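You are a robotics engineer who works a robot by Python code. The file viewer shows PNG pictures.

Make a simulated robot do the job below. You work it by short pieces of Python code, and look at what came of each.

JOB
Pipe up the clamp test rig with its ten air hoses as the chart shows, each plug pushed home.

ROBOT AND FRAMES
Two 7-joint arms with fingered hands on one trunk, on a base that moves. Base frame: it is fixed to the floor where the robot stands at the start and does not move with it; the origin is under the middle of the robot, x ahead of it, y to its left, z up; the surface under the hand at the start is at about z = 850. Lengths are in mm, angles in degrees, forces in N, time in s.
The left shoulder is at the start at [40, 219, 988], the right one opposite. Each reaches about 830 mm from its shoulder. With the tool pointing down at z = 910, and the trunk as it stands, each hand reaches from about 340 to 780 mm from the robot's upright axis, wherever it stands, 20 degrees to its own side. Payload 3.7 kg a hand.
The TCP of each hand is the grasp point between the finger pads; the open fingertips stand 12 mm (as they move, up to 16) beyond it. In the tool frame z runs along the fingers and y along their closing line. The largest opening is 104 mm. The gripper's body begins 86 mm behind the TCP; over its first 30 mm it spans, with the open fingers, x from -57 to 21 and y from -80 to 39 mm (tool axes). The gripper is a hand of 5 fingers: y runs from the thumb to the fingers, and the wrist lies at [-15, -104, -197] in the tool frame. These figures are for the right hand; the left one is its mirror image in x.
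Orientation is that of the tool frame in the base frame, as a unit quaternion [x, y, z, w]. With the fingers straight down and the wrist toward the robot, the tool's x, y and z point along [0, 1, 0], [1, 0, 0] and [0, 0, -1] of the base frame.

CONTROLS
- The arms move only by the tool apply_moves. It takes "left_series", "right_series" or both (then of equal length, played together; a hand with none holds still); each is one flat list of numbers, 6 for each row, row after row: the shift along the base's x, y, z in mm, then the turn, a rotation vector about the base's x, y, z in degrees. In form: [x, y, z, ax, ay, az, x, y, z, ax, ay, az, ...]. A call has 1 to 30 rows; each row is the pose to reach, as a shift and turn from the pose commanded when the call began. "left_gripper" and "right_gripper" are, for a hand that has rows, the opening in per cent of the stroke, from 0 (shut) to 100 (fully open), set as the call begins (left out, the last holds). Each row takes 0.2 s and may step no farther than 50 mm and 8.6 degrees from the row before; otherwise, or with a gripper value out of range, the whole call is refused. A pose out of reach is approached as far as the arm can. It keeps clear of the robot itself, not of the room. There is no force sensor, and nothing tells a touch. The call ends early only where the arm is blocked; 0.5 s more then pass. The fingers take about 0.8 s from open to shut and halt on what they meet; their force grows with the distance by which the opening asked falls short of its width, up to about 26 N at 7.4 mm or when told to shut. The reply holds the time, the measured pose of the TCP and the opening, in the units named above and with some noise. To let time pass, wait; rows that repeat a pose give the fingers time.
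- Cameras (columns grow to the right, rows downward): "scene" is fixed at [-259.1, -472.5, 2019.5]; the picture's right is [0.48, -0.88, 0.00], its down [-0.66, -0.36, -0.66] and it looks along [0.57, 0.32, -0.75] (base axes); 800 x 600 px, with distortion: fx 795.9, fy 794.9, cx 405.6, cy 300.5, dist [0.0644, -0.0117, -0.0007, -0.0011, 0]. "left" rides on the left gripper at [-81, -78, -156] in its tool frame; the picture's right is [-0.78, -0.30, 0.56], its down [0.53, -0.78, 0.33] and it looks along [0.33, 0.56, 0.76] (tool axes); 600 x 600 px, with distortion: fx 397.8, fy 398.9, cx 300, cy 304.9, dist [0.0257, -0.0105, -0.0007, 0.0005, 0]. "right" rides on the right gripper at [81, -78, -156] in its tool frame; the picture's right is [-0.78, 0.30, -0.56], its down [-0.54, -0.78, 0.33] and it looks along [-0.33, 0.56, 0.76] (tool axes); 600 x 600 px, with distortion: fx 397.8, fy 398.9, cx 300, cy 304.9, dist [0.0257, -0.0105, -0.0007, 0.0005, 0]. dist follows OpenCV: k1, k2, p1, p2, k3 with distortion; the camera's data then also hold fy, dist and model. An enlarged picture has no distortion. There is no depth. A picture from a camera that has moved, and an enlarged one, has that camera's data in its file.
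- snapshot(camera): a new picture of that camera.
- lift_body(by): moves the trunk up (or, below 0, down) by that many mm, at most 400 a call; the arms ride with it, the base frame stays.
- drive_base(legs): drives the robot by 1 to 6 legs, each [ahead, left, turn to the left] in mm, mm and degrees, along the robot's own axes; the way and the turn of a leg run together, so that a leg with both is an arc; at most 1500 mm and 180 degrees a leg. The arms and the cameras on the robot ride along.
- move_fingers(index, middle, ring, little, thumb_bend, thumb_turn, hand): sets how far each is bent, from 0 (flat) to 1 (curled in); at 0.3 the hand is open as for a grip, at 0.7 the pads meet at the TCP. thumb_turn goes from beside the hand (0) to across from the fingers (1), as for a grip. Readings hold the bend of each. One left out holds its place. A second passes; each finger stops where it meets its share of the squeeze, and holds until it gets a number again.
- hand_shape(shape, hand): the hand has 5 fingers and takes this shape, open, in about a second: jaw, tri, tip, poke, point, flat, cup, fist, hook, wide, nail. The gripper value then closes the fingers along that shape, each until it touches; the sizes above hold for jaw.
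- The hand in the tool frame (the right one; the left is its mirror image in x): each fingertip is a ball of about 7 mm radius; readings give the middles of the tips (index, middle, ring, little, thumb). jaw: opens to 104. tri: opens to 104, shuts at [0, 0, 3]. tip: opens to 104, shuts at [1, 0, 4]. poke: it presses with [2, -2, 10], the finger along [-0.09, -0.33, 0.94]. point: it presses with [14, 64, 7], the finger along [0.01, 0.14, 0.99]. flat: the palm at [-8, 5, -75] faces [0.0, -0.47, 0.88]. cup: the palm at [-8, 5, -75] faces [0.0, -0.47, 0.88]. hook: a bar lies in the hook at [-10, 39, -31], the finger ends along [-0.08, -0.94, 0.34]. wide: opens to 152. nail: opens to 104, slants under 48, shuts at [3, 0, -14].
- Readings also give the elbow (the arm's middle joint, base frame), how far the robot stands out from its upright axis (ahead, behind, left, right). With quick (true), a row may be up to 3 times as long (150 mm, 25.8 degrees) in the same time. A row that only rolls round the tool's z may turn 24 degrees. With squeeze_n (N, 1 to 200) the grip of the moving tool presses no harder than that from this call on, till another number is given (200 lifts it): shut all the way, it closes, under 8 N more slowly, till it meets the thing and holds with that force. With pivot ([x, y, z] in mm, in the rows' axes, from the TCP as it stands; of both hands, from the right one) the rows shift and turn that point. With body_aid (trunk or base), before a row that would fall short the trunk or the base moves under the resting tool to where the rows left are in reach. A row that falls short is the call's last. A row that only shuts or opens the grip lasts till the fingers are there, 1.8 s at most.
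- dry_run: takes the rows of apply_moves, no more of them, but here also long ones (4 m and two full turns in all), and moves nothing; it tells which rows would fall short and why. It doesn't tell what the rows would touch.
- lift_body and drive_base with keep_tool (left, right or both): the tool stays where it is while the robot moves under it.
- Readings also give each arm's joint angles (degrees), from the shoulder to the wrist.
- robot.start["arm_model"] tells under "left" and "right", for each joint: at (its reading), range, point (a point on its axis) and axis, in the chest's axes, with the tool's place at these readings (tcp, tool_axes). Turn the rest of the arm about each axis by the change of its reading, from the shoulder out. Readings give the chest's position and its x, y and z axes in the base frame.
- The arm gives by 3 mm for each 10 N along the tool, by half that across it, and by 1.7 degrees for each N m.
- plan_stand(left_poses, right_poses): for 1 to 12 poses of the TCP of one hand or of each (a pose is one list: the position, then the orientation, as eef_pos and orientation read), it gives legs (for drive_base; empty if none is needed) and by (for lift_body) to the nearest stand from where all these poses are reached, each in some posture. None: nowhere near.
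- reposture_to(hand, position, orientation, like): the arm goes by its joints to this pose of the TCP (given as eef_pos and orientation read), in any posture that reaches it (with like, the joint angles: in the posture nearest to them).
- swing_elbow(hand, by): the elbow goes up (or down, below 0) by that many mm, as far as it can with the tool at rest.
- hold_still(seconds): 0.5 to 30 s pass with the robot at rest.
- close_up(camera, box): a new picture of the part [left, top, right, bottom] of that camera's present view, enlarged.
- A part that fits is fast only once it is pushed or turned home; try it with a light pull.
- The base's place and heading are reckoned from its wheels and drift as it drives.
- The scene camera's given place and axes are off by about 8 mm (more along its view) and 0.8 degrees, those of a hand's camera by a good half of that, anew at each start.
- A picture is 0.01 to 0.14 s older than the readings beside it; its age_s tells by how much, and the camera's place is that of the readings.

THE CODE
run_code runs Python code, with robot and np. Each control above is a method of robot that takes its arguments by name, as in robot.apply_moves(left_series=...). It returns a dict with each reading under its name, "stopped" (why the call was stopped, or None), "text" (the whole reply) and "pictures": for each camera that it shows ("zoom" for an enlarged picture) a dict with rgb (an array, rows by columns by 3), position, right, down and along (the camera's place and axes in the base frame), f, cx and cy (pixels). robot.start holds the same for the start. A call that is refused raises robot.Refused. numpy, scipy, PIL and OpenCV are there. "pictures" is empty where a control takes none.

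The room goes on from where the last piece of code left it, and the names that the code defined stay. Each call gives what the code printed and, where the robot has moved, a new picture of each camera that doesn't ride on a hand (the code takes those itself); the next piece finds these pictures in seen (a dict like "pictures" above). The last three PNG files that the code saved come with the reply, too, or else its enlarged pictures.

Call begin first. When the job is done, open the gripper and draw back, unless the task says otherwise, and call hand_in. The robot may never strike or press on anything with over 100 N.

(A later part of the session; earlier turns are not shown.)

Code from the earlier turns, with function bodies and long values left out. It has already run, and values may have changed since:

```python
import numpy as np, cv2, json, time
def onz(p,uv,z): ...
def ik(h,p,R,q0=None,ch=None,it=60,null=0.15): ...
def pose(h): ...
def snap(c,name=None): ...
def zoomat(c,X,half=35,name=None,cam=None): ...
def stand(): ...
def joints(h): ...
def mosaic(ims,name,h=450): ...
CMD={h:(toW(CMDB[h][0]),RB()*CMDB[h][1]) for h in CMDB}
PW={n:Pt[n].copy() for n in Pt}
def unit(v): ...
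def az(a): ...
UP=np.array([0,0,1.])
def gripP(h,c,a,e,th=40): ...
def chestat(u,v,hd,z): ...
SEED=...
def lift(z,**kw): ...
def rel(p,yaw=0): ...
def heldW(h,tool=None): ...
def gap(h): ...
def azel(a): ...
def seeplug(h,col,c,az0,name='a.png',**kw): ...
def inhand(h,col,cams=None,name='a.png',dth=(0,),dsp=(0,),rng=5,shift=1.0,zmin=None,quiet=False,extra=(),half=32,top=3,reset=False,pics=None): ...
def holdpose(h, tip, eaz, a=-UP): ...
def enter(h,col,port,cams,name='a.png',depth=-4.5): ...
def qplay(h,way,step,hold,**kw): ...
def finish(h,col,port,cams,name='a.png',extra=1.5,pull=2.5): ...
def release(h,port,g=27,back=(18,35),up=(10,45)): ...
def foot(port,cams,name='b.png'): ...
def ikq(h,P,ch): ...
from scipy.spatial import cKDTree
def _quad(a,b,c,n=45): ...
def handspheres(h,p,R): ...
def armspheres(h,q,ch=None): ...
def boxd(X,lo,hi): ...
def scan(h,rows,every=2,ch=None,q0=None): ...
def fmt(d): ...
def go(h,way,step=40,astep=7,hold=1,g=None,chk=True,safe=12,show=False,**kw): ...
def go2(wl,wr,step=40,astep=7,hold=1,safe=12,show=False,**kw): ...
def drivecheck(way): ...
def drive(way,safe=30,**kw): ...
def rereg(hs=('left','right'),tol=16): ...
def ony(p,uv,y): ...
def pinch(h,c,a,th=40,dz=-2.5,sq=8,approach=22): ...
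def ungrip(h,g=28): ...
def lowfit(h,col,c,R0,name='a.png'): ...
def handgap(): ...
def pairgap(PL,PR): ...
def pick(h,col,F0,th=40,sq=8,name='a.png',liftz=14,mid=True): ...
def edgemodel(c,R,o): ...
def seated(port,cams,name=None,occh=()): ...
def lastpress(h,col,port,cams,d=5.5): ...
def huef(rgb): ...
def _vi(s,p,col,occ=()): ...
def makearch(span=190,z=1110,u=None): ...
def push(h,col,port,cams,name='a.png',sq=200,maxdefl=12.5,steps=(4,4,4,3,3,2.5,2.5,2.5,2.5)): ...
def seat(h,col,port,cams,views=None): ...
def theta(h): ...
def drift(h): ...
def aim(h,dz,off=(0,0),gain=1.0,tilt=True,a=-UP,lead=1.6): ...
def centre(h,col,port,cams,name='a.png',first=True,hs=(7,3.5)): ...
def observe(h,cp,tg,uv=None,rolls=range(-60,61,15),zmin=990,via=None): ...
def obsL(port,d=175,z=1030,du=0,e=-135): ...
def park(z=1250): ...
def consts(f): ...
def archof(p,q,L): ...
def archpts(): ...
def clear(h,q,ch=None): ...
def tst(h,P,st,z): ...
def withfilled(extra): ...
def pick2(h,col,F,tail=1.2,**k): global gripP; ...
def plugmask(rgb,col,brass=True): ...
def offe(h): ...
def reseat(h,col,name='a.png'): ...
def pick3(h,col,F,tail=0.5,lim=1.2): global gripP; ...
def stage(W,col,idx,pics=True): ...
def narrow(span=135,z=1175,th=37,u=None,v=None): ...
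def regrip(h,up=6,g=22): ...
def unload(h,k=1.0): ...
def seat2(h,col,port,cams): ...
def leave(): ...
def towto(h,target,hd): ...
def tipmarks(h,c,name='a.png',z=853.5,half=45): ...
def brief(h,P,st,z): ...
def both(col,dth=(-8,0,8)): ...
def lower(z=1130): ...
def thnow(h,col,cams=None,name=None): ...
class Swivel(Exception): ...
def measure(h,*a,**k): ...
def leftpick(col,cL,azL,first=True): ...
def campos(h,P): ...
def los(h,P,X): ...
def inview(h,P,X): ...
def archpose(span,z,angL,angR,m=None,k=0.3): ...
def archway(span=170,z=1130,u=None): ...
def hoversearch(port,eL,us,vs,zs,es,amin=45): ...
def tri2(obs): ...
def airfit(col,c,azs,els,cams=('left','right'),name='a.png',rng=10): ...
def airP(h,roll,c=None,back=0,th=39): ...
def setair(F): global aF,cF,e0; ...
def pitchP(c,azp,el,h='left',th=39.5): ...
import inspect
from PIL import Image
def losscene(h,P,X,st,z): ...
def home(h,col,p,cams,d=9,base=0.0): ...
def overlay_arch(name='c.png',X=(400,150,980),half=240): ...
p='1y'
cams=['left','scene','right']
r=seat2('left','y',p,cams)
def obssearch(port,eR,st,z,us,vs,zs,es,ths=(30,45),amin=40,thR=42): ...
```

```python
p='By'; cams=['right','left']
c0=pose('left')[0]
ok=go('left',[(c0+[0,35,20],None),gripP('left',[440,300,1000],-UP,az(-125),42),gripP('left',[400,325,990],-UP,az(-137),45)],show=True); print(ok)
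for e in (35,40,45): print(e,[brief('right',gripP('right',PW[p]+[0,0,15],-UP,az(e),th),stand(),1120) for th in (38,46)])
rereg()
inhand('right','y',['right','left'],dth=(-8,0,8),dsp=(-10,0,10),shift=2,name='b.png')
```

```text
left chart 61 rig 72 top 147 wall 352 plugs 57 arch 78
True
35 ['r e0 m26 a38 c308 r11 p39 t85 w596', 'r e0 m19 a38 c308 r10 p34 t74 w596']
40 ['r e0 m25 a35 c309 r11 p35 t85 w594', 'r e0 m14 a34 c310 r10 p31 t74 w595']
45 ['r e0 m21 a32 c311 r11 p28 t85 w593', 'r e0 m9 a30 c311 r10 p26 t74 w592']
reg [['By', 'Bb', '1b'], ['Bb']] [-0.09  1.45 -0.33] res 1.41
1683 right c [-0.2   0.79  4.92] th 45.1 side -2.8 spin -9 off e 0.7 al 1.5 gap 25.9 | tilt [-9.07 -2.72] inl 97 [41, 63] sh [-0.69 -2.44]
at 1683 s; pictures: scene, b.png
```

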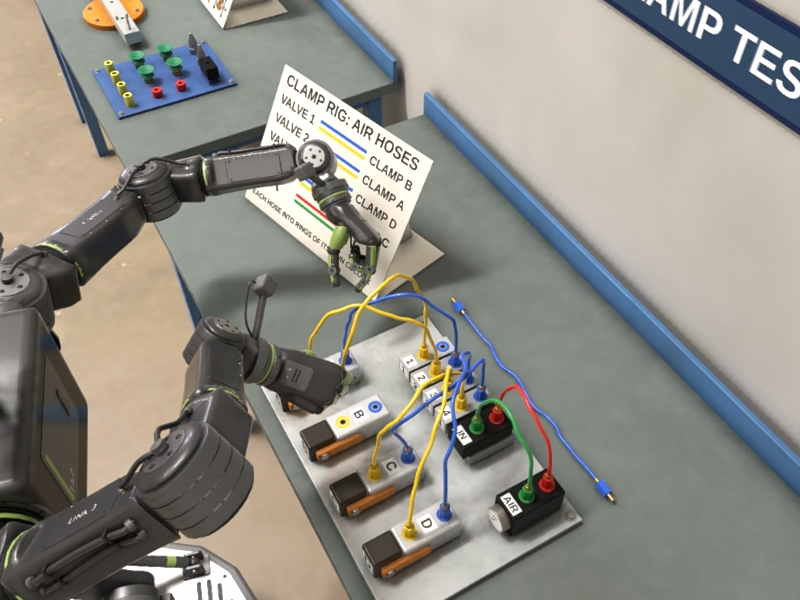

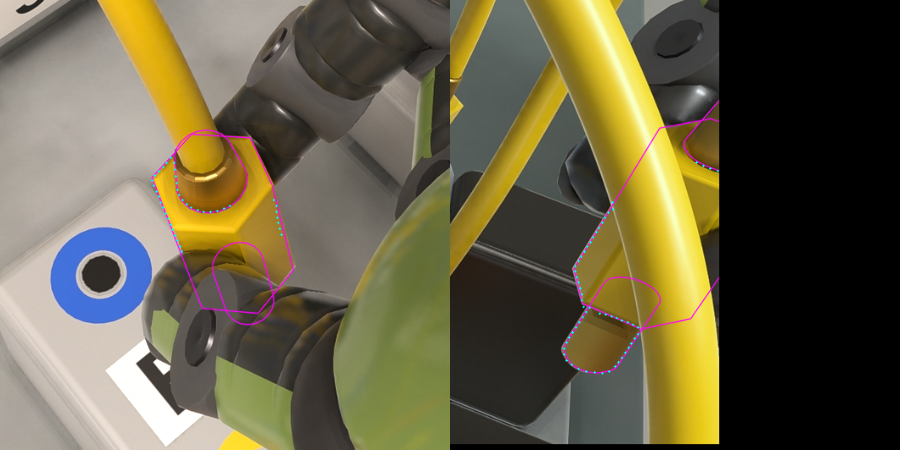

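```python
ok=go('right',[holdpose('right',PW[p]+[0,0,32],38)],step=14,astep=5,show=True); print(ok,gap('right'))
M=measure('right','y',p,cams,dth=(-8,-4,0,4,8),dsp=(-10,0,10),top=3,rng=6)
mosaic([zoomat(k,PW[p]+[0,0,60],110)['rgb'] for k in ('right','left','scene')],'c.png',480)
```

```text
right chart 321 rig 52 top 119 wall 590 plugs 57 arch 37
True 25.89324236166649
1685 r By tip [-2.57  1.39 32.7 ] tilt [0.5 0.1] | c [-0.88  0.09  5.67] th 44.3 side -2.7 spin -10 gap 25.9 inl 105 [36, 109] sh [0.1 0. ] rg [(398, 0), (614, 90)] defl [-2.4  0.8  1.8]
at 1685 s; pictures: scene, a.png, c.png
```

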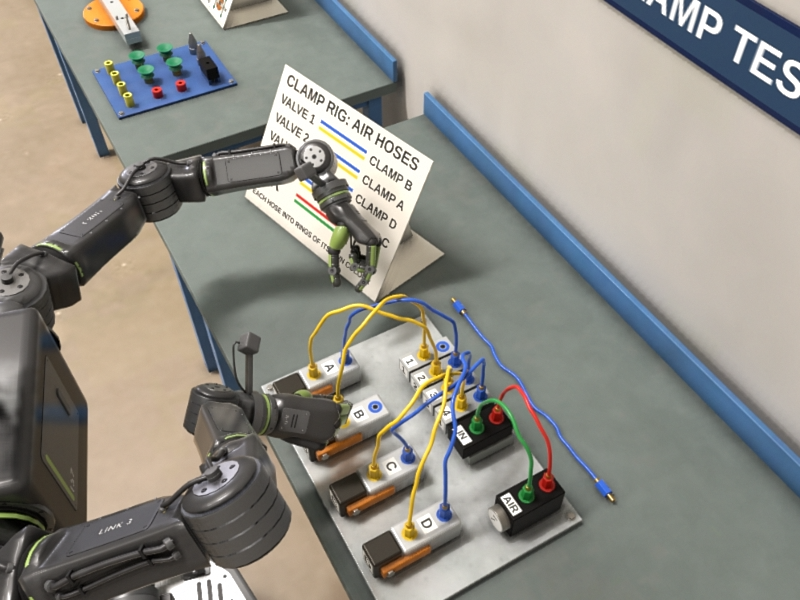

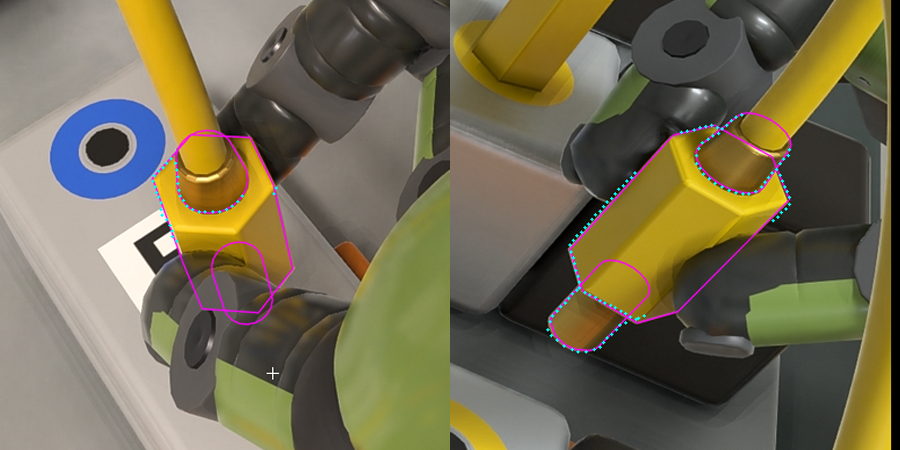

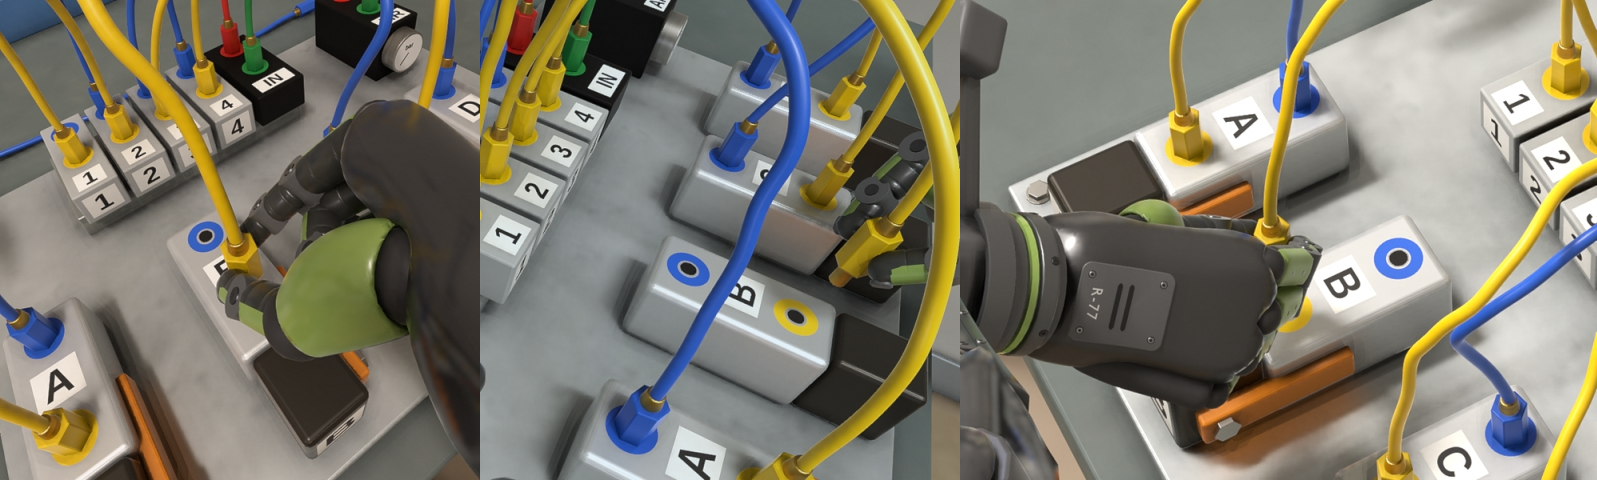

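```python
r=centre('right','y',p,cams,first=False,hs=(12,5,3.0)); print(r,offe('right'))
if r:
    r=seat2('right','y',p,cams); print(r,gap('right'))
```

```text
1686 r By tip [ 3.36  0.51 13.02] tilt [1.9 0.6] | c [-0.36 -0.29  5.3 ] th 42.7 side -2.3 spin -8 gap 25.2 inl 113 [36, 104] sh [-0.1  0.1] rg [(447, 0), (549, 74)] defl [0.3 0.7 2.2]
1687 r By tip [-1.58  0.4   4.04] tilt [-0.4 -0.1] | c [-0.24 -0.33  5.2 ] th 43.0 side -2.3 spin -9 gap 25.2 inl 117 [45, 101] sh [0.1 0.1] rg [(460, 0), (530, 54)] defl [-1.1  1.1  1. ]
1688 r By tip [-0.17 -0.91  2.76] tilt [-0.6 -0.8] | c [-0.39 -0.32  5.  ] th 43.1 side -2.1 spin -8 gap 25.2 inl 112 [35, 100] sh [0.1 0.1] rg [(480, 0), (534, 53)] defl [-0.8  0.7  0.7]
1689 r By tip [-0.05  0.64  2.09] tilt [-0.1  0.8] | c [-0.07 -0.62  5.2 ] th 41.7 side -3.0 spin -7 gap 25.2 inl 108 [46, 102] sh [-0.   0.4] rg [(470, 0), (514, 53)] defl [-1.   0.3  0.6]
True (0.8473589821071504, 1.5160890649733578)
1690 r By tip [-0.05 -0.01 -2.82] tilt [-1.4  0.4] | c [ 0.45 -0.35  4.82] th 43.1 side -3.5 spin -5 gap 24.2 inl 93 [42, 70] sh [-0.1  0.2] rg [(470, 2), (505, 30)] defl [-0.6  0.7  1.6]
entered True
1692 r By tip [-0.1   0.06 -5.3 ] tilt [-1.7  1.7] | c [0.43 0.18 4.18] th 42.6 side -4.9 spin -7 gap 22.0 inl 67 [28, 57] sh [0.1 0.1] rg [(467, 0), (483, 27)] defl [-0.5  0.6  2.6]
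1693 r By tip [-0.07  0.07 -6.76] tilt [-0.8  1.2] | c [0.64 0.29 4.09] th 42.4 side -4.1 spin -7 gap 22.0 inl 77 [36, 63] sh [0.1 0.2] rg [(464, 0), (491, 23)] defl [-0.5 -0.4  4.9]
1694 r By tip [-0.17 -0.02 -8.24] tilt [-1.8 -0.4] | c [0.76 0.48 3.61] th 44.3 side -3.7 spin -10 gap 23.1 inl 76 [31, 60] sh [0.3 0. ] rg [(468, 0), (476, 21)] defl [ 0.1 -0.7  7. ]
1695 r By tip [ -0.11  -0.   -12.53] tilt [-0.6  0.1] | c [0.76 0.49 3.86] th 43.0 side -3.3 spin -8 gap 23.1 inl 65 [29, 46] sh [0.1 0. ] rg [(485, 5), (475, 10)] defl [-0.  -1.4  5.9]
pushed True
1696 r By tip [ -0.06   0.01 -12.44] tilt [-0.3  0.1] | c [0.81 0.49 3.79] th 42.8 side -3.1 spin -8 gap 23.1 inl 68 [30, 46] sh [-0.  -0.2] rg [(476, 5), (449, 0)] defl [-0.1 -1.4  6.9]
1697 r By tip [  0.61  -0.28 -11.54] tilt [ 3.8 -1.7] | c [-2.28  0.58  4.35] th 40.1 side 1.4 spin -21 gap 22.5 inl 53 [29, 36] sh [ 0.2 -0.3] rg [(474, 7), (433, 0)] defl [-0.7  2.1  1.2]
   depth pressed -12.44 pulled -11.54
holds True
1699 r By tip [ -0.11  -0.1  -12.68] tilt [-0.6 -0.4] | c [-0.27  0.31  4.1 ] th 43.2 side -2.8 spin -9 gap 22.5 inl 52 [28, 28] sh [-0.2 -0.2] rg [(467, 1), (471, 10)] defl [-1.4 -0.5  7.1]
True 23.03258561256204
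at 1700 s; pictures: scene, a.png, b.png
```

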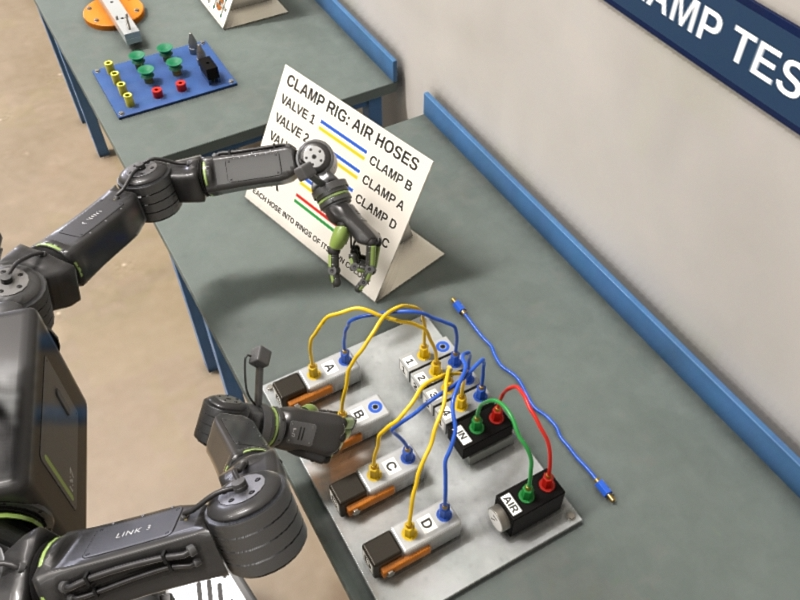

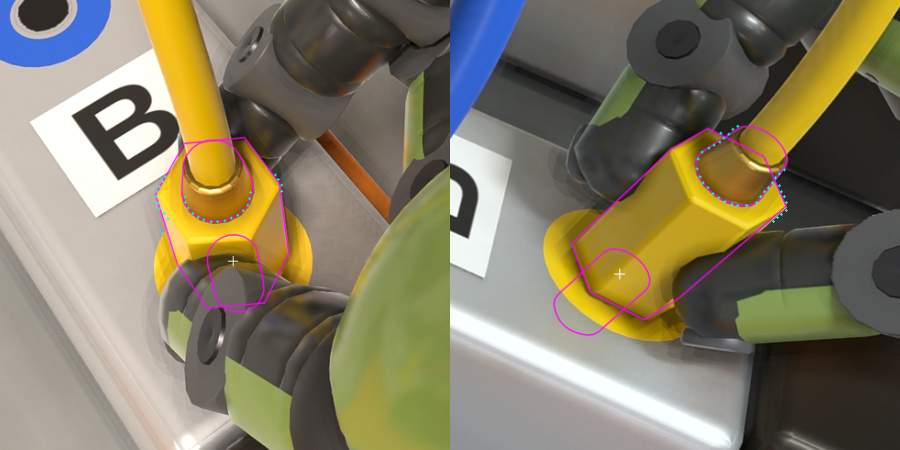

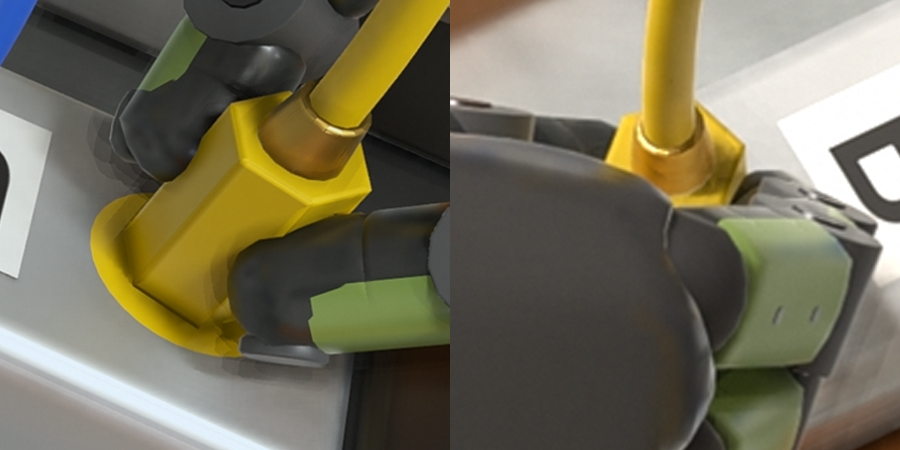

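```python
release('right',p,g=24,back=(18,40),up=(10,50))
_=seated(p,['left','right'],'a.png',occh=['left','right'])
cr=pose('right')[0]; cl=pose('left')[0]
ok=go2([(cl+[-10,10,90],None),gripP('left',[340,350,1180],-UP,az(-110),40),gripP('left',[290,330,1230],-UP,az(-100),38)],[(cr+[-25,-5,60],None),gripP('right',[230,80,1130],-UP,az(45),40),gripP('right',[260,-20,1210],-UP,az(60),38)],show=True); print(ok)
lift(1215)
zs=zoomat('scene',np.array([600,70,857.]),290); Image.fromarray(zs['rgb']).save('b.png')
```

```text
By gap under body -0.50 mm tilt [-0.1  0. ] score 0.83 ['left', 'right']
left chart 86 rig 131 top 177 wall 406 plugs 118 arch 87
right chart 372 rig 75 top 146 wall 501 plugs 61 arch 41
True
at 1708 s; pictures: scene, a.png, b.png
```

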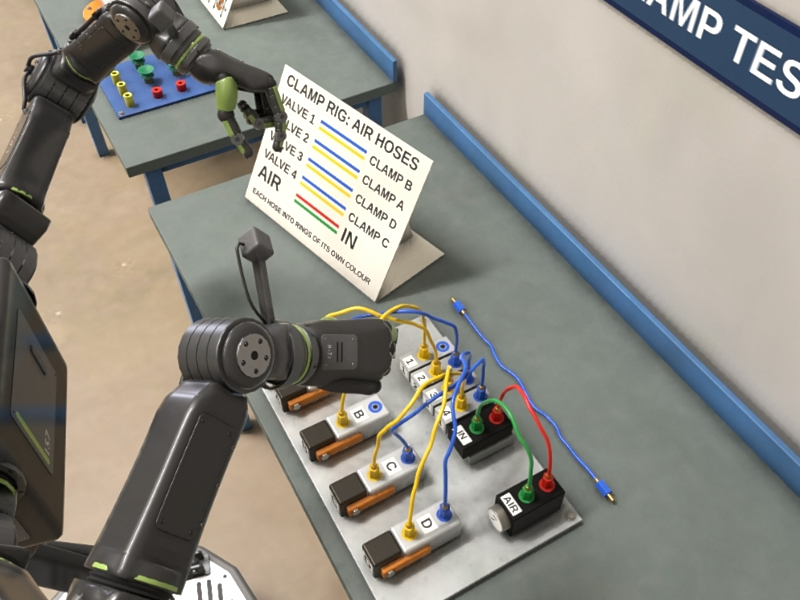

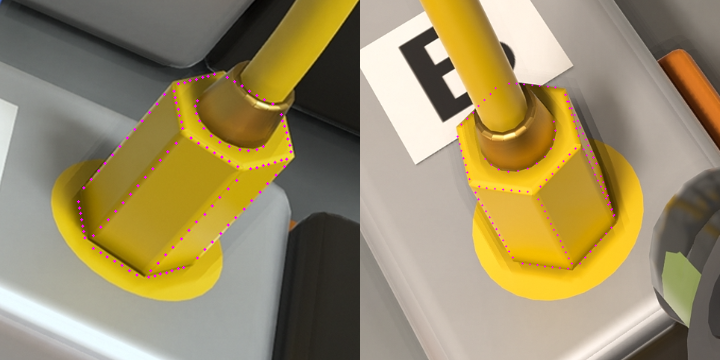

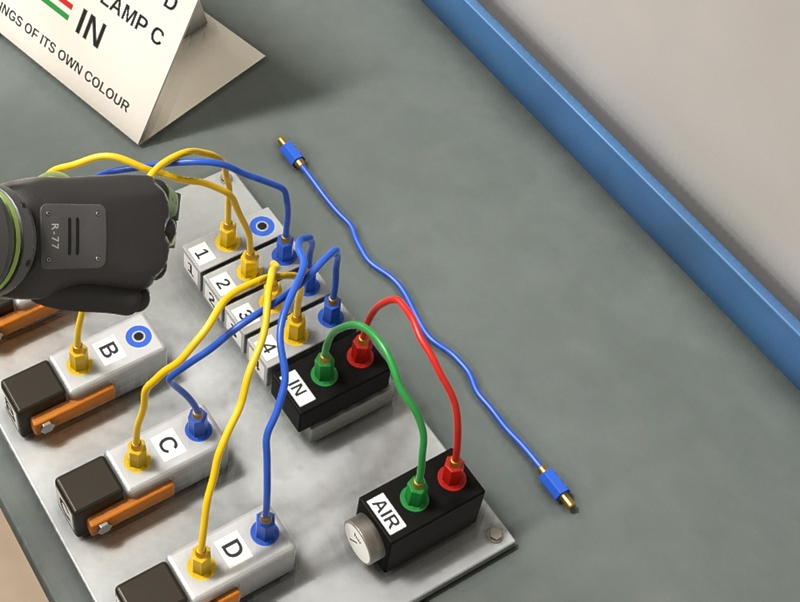

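```python
cL=onz(zs,(291,153),857.2); tL=onz(zs,(280,139),857.2); cR=onz(zs,(554,484),857.2); tR=onz(zs,(573,508),857.2); aL_=azel(tL-cL)[0]; aR_=azel(tR-cR)[0]
print(cL,aL_,cR,aR_,np.linalg.norm(cL-cR))
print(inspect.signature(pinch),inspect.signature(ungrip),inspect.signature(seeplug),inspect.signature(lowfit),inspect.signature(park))
for st in ((105,88,-8),(60,90,-8),(20,90,0),(20,20,0),(0,-40,0),(-40,100,-10)):
  print(st)
  for th in (70,90,110,130):
    print('   th',th,'L:',brief('left',gripP('left',cL,az(aL_),-UP,th),st,1200),'->',brief('left',gripP('left',[722,285,857.],az(90),-UP,th),st,1200),' R:',brief('right',gripP('right',cR,az(aR_),-UP,th),st,1200),'->',brief('right',gripP('right',[722,-196,857.],az(-90),-UP,th),st,1200))
```

```text
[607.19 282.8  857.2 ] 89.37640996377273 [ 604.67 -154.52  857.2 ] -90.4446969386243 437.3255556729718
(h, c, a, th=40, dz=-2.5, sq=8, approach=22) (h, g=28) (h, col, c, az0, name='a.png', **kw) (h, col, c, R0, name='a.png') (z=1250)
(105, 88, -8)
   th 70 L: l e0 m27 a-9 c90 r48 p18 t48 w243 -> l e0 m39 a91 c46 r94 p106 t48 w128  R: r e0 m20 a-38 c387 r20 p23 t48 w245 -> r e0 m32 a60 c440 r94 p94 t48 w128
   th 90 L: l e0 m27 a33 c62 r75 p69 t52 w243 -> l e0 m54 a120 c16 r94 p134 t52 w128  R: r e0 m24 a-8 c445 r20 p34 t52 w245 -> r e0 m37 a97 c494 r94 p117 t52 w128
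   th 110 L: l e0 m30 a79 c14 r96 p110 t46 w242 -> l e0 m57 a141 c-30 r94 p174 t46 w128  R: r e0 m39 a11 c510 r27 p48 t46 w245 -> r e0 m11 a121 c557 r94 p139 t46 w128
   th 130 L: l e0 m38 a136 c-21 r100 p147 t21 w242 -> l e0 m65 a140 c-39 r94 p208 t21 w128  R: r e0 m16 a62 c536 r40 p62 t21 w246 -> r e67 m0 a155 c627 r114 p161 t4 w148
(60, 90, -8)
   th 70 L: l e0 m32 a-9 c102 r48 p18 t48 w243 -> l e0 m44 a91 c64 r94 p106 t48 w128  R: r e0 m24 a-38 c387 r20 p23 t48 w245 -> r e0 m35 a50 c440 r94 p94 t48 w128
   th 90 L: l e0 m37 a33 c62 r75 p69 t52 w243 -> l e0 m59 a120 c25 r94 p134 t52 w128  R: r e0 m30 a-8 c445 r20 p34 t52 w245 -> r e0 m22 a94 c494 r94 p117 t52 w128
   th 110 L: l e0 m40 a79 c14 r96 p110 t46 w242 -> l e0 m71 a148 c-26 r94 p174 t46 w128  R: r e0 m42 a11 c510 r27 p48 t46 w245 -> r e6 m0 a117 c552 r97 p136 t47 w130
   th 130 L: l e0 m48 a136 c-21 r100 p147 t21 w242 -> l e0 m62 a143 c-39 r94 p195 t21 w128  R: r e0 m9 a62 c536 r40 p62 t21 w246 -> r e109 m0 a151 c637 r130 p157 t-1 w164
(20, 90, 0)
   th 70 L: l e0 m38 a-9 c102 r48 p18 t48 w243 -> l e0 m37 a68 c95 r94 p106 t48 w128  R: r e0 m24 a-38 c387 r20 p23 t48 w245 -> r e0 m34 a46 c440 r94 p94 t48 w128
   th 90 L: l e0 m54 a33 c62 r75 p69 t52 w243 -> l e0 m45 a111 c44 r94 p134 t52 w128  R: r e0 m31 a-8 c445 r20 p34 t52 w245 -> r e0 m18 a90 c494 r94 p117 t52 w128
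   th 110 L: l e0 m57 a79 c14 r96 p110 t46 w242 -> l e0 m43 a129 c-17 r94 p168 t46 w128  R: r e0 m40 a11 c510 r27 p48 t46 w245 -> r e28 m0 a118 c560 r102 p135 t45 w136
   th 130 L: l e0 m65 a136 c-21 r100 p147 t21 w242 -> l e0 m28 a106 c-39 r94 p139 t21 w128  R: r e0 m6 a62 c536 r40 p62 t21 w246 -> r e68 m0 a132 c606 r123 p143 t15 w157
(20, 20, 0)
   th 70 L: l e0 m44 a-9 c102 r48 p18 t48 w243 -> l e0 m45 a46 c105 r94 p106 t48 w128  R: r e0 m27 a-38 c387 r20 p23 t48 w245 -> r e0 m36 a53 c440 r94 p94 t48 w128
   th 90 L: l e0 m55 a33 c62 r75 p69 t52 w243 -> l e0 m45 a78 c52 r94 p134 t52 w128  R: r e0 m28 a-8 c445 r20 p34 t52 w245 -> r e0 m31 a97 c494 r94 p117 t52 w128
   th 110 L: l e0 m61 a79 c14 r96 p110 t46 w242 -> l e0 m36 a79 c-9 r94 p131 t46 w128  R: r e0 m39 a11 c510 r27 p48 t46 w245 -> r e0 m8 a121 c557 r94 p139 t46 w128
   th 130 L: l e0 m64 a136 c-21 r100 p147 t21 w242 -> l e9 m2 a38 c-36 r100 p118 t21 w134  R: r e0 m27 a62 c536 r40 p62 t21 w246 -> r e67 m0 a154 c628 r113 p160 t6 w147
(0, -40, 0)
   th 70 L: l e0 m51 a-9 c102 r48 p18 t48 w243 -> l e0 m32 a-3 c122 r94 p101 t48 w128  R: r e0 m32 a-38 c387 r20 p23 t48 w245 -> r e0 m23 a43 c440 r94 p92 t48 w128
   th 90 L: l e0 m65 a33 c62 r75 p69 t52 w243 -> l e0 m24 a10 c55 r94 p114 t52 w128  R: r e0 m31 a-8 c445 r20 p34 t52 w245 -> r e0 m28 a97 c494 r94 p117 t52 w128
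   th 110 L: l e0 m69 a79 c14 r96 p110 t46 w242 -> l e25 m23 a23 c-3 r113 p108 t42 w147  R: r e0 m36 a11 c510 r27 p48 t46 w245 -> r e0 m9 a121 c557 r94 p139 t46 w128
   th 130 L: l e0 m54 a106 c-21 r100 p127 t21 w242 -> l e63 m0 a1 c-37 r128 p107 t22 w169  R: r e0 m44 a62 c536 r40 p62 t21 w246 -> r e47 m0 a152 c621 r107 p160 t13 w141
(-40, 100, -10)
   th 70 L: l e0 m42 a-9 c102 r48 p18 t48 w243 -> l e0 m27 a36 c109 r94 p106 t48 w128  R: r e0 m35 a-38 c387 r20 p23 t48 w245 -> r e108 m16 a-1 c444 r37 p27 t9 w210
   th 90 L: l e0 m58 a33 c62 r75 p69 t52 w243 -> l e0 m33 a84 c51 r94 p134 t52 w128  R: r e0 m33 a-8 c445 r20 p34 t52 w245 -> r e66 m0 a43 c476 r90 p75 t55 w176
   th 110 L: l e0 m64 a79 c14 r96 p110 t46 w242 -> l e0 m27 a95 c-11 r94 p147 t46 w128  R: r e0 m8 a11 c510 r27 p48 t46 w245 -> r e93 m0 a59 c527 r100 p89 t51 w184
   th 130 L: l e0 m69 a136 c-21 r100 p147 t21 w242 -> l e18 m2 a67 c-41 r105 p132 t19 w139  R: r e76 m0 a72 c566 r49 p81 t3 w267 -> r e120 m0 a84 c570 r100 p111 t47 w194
at 1708 s; pictures: none, as the robot has not moved
```

```python
print(go2([rel([420,215,1325],-25)],[rel([430,-200,1305],30)],show=True))
print(drivecheck([(-150,30,0),(20,20,0)]))
drive([(-150,30,0),(20,20,0)]); lift(1200); rereg()
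aLp=az(aL_)
way=[gripP('left',cL+[-30,-30,300],aLp,-UP,88),gripP('left',cL+[15,-10,160],aLp,-UP,90),gripP('left',cL+[0,0,70],aLp,-UP,92)]
for P in way: print(brief('left',P,stand(),1200),round(pairgap(P,CMD['right'])))
```

```text
left chart 362 rig 417 top 379 wall 549 plugs 388 arch 260
right chart 597 rig 395 top 476 wall 495 plugs 371 arch 238
True
{'chart': np.float64(319.5691090109136), 'rig': np.float64(297.6786890695354), 'top': np.float64(330.6810872218808), 'wall': np.float64(306.23456453164226), 'plugs': np.float64(302.897942279766), 'arch': 230.33942005595094}
drive chart 320 rig 298 top 331 wall 306 plugs 303 arch 230
stand [15.4  27.13 -0.07]
too few rings [{'1b': array([467.06, 374.89])}, {}]
l e0 m32 a142 c144 r247 p233 t318 w273 285
l e0 m45 a104 c82 r144 p165 t212 w228 334
l e0 m52 a45 c61 r96 p125 t122 w243 334
at 1716 s; pictures: scene
```

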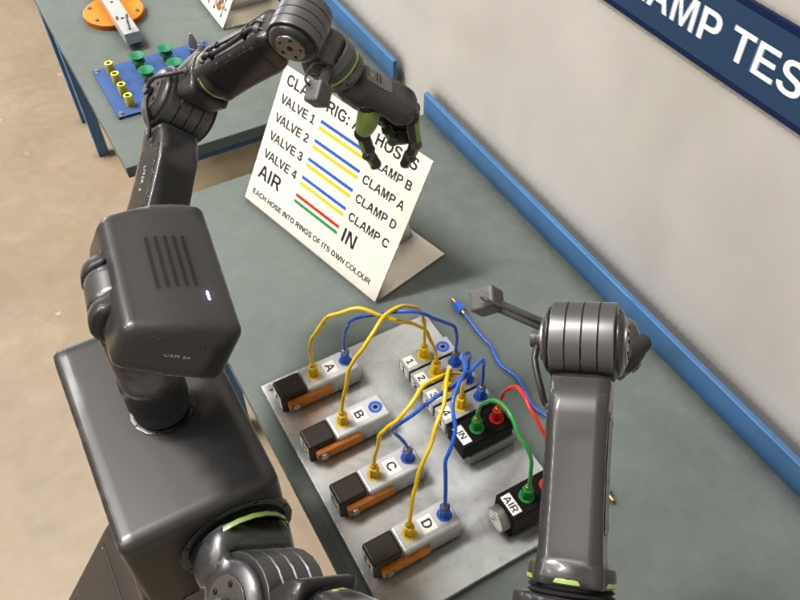

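```python
ok=go('left',way,g=28,show=True,hold=2); print(ok,np.round(pose('left')[0]-CMD['left'][0],1),joints('left'))
if ok:
    F=seeplug('left','b',cL,aL_); Image.fromarray(snap('left')['rgb']).save('b.png')
```

```text
left chart 61 rig 96 top 122 wall 228 plugs 125 arch 45
True [-0.3  0.8  2.2] [ 84.7  51.5 -95.1  91.5  59.2 -53.2  52. ]
plug [606.57 284.03 857.7 ] az,el [90.12  0.93] spin -5 inl 105 [105] sh []
   rel GP [  0.26   0.24 -71.34] meas-cmd [-0.86  0.99  1.84]
at 1720 s; pictures: scene, a.png, b.png
```

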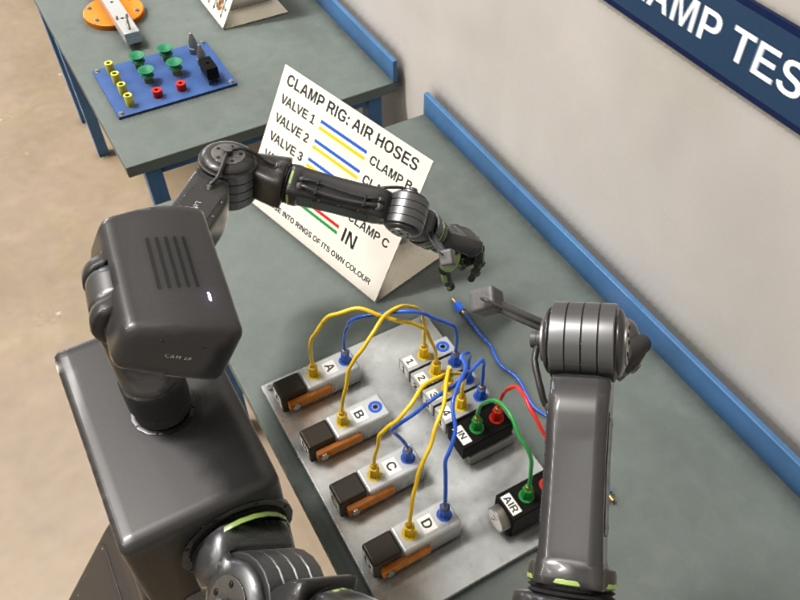

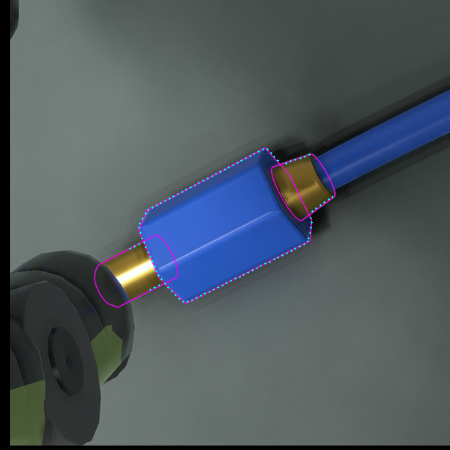

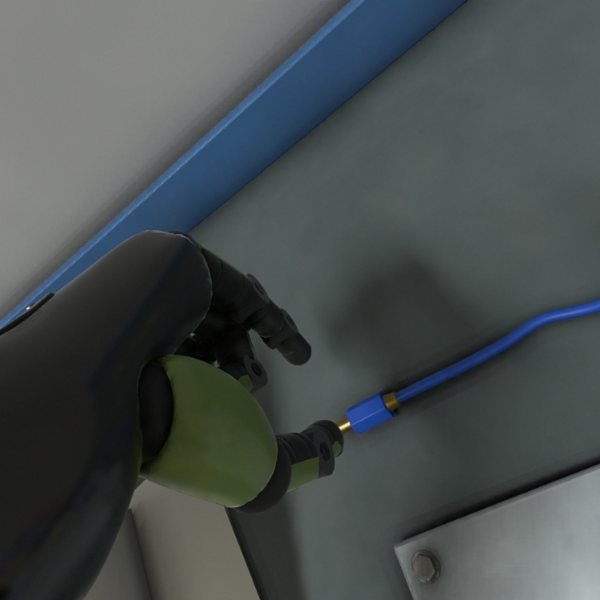

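```python
r=pick('left','b',F,th=92); print(r,gap('left'),np.round(heldW('left',CMD['left'])[0],1))
```

```text
bias [-1.74  1.94  0.17] moved [1.35 0.8  0.59] [89.6  -0.02] inl 135 [139]
  dz -1.5 plug-tips: up -1.1 across -1.1 along -0.6 defl [3.1  0.61 2.47] inl 128 [137]
  dz -3.0 plug-tips: up -1.3 across -1.3 along 0.1 defl [3.2  1.03 4.2 ] inl 124 [136]
  gap 26.1 -> 25.4
1727 left c [ 2.13 -0.79  5.27] th 93.8 side 1.9 spin 28 off e 2.0 al 2.5 gap 25.4 | tilt [ 1.77 57.25] inl 65 [73] sh []
True 25.389170919902053 [607.5 284.2 869.4]
at 1727 s; pictures: scene, a.png
```

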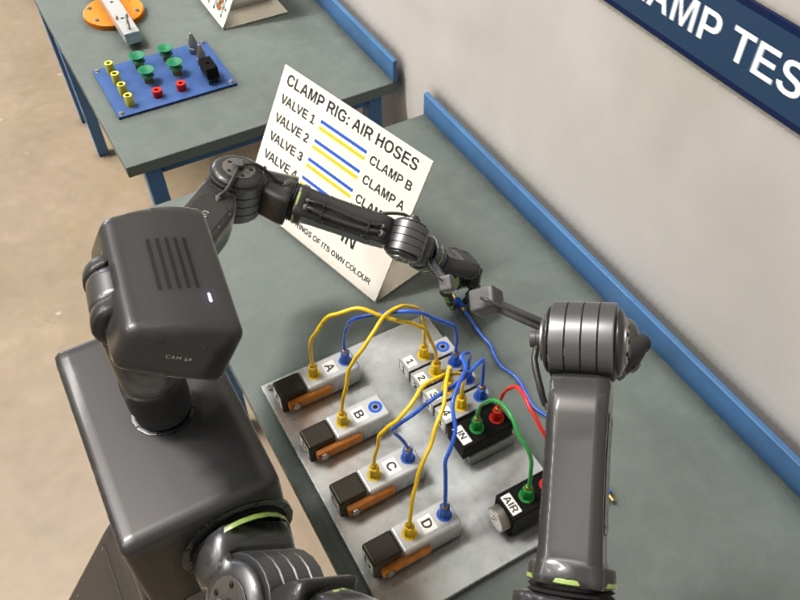

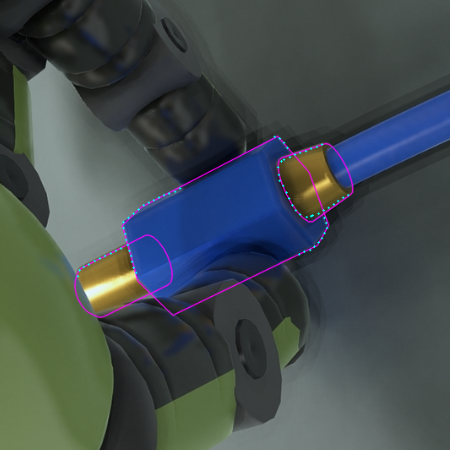

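```python
way=[gripP('left',[660,277,868],az(86),-UP,90),gripP('left',[722,258,868],az(82),-UP,86)]
ok=go('left',way,step=14,astep=4,show=True); print(ok,gap('left'))
aRp=az(aR_)
wayR=[gripP('right',cR+[-40,-30,330],aRp,-UP,100),gripP('right',cR+[10,-15,170],aRp,-UP,118),gripP('right',cR+[0,-5,70],aRp,-UP,124)]
for P in wayR+[gripP('right',cR,aRp,-UP,124),gripP('right',[665,-165,868],aRp,-UP,116),gripP('right',[722,-196,866],aRp,-UP,102)]: print(brief('right',P,stand(),1200),round(pairgap(CMD['left'],P)))
ok=go('right',wayR,g=28,show=True,hold=2); print(ok,np.round(pose('right')[0]-CMD['right'][0],1),joints('right'))
if ok:
    F=seeplug('right','b',cR,aR_); Image.fromarray(snap('right')['rgb']).save('b.png')
```

```text
left chart 56 rig 86 top 63 wall 127 plugs 89 arch 44
True 12.673200069437868
r e0 m37 a178 c596 r272 p245 t318 w285 334
r e0 m40 a97 c562 r129 p117 t207 w236 317
r e0 m39 a68 c544 r53 p62 t99 w246 321
r e0 m37 a47 c535 r36 p58 t29 w246 325
r e0 m28 a72 c541 r88 p108 t50 w185 298
r e0 m17 a113 c531 r95 p137 t59 w128 280
right chart 544 rig 53 top 99 wall 235 plugs 62 arch 68
True [-1.2 -2.2  1. ] [  87.8   52.  -108.    88.3  -91.    21.9 -131.5]
plug [ 604.13 -153.97  857.48] az,el [-90.42   0.53] spin 3 inl 16 [16] sh []
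   rel GP [ -0.31   7.22 -71.57] meas-cmd [-0.21 -1.67  1.85]
at 1733 s; pictures: scene, a.png, b.png
```

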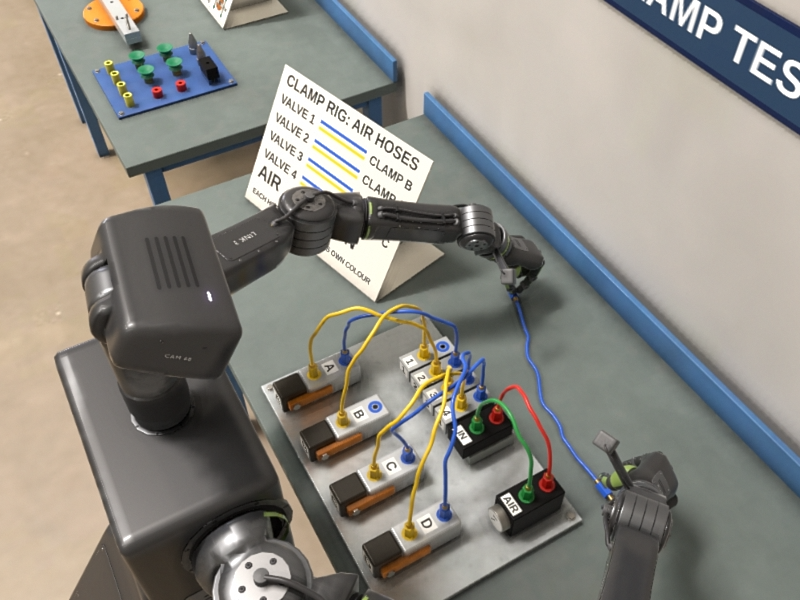

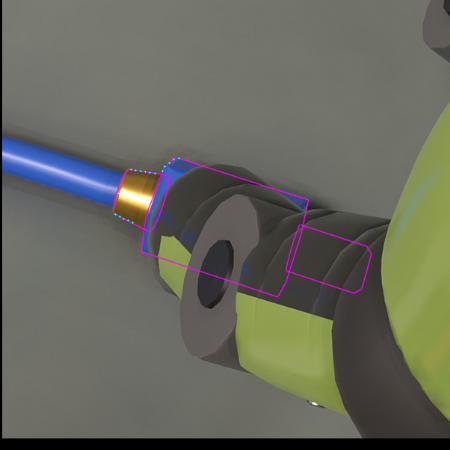

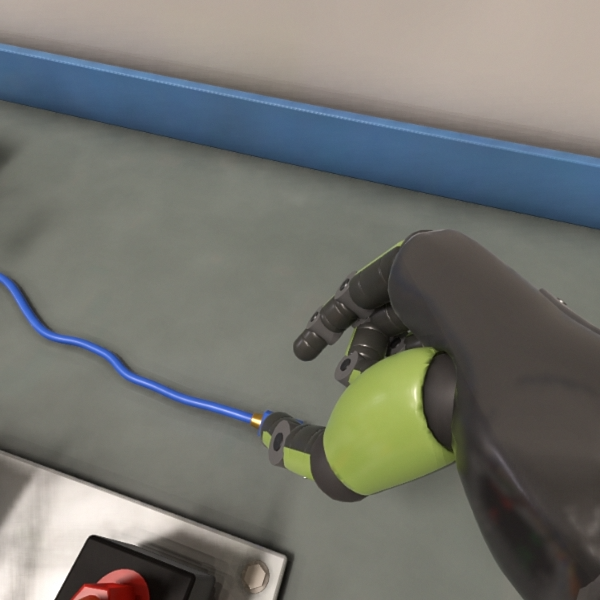

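```python
Image.fromarray(snap('left')['rgb']).save('a.png')
qplay('left',[(CMD['left'][0]+[0,0,15],None)],5,1)
ok=go('left',[gripP('left',[715,250,940],az(84),-UP,80)],step=20,g=28,show=True)
Image.fromarray(snap('left')['rgb']).save('b.png')
zs=zoomat('scene',np.array([680,70,857.]),260); Image.fromarray(zs['rgb']).save('c.png')
```

```text
left chart 93 rig 108 top 96 wall 130 plugs 136 arch 92
at 1736 s; pictures: scene, a.png, b.png, c.png
```

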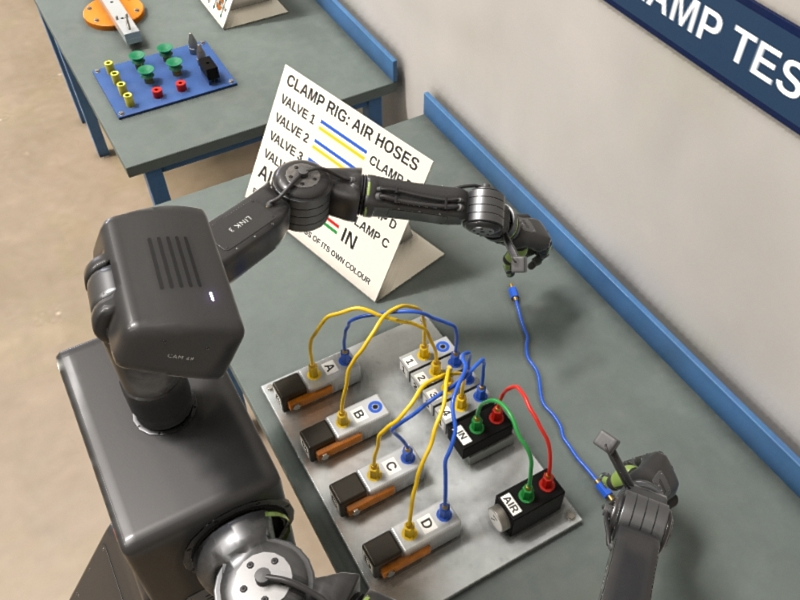

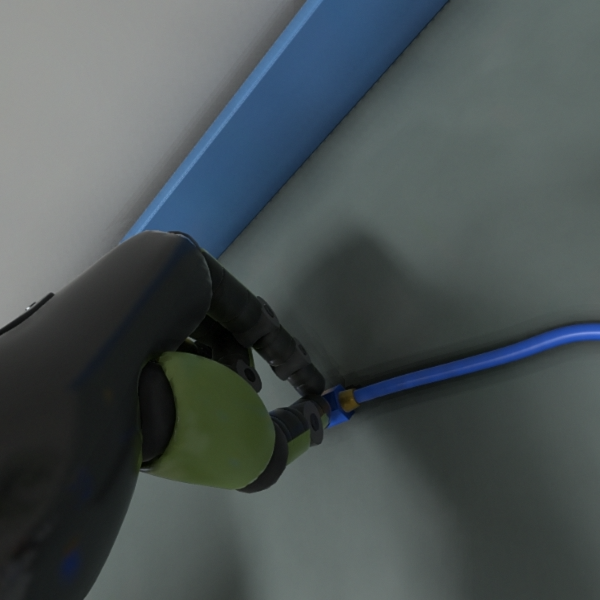

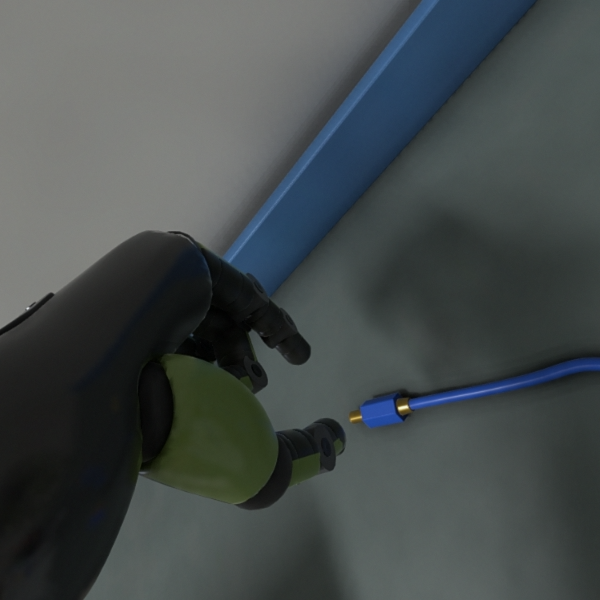

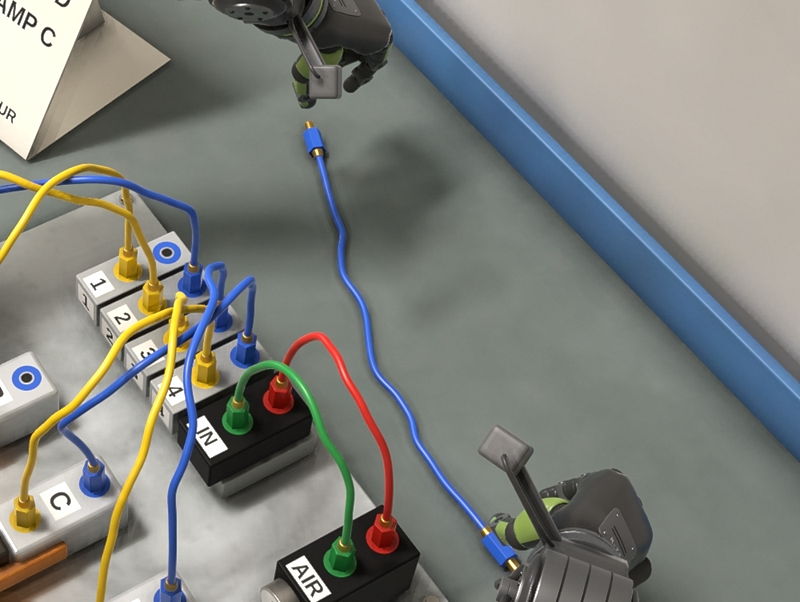

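```python
c=np.array([604.4,-154.2,857.3]); b=pose('right')[0]-CMD['right'][0]
P=gripP('right',c-[b[0],b[1],0]+[0,0,22],aRp,-UP,124)
ok=go('right',[P],step=15,hold=2); print(ok)
G=lowfit('right','b',c,F['R'] if 'R' in F else None,name='a.png') if False else None
F2=seeplug('right','b',c,aR_,name='a.png')
```

```text
True
plug [ 604.08 -154.3   857.35] az,el [-90.09   0.1 ] spin 2 inl 81 [81] sh []
   rel GP [  0.77  -0.79 -22.32] meas-cmd [-0.21 -0.99  0.37]
at 1737 s; pictures: scene, a.png
```

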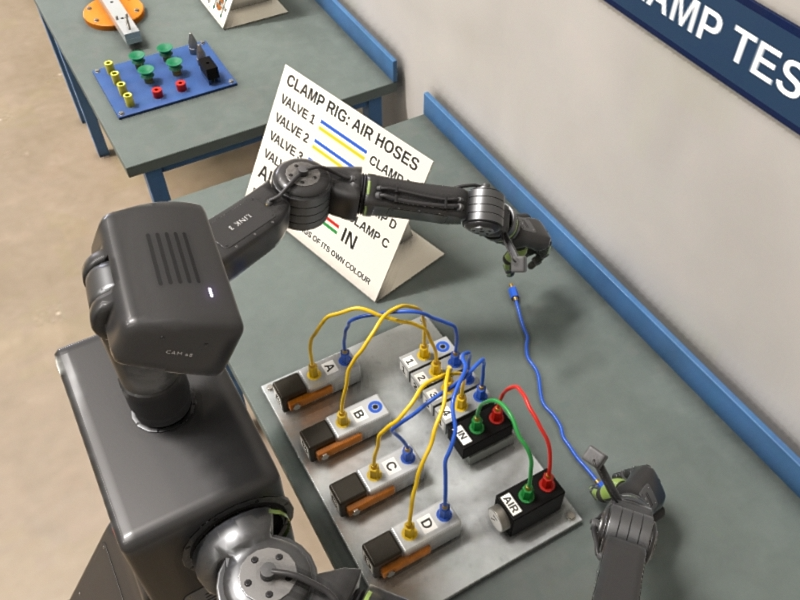

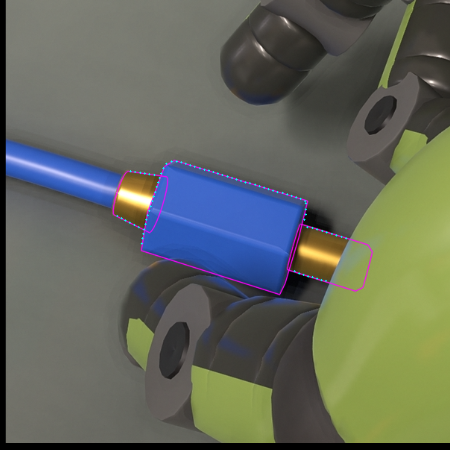

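```python
r=pick('right','b',F2,th=124,liftz=9); print(r,gap('right'),np.round(heldW('right',CMD['right'])[0],1),offe('right'))
if gap('right')>21:
    way=[gripP('right',[660,-170,866],az(-92),-UP,118),gripP('right',[722,-192,867],az(-92),-UP,106)]
    ok=go('right',way,step=12,astep=3,show=True); print(ok,gap('right'))
    Image.fromarray(snap('right')['rgb']).save('b.png')
```

```text
bias [-0.85 -0.45  0.28] moved [-0.72  0.32 -0.29] [-90.05   0.15] inl 91 [91]
  dz -1.5 plug-tips: up -2.7 across -1.5 along 0.5 defl [2.03 0.38 3.87] inl 118 [119]
  gap 26.0 -> 27.8
1743 right c [-2.13 -1.63  5.3 ] th 125.8 side 0.1 spin -27 off e 2.7 al 1.3 gap 27.8 | tilt [ -0.1  -57.27] inl 62 [65] sh []
True 27.83594798098315 [ 603.3 -154.7  863.4] (2.6697026714472103, 1.3178562937516807)
right chart 538 rig 45 top 39 wall 129 plugs 66 arch 53
True 26.81809090893682
at 1746 s; pictures: scene, a.png, b.png
```

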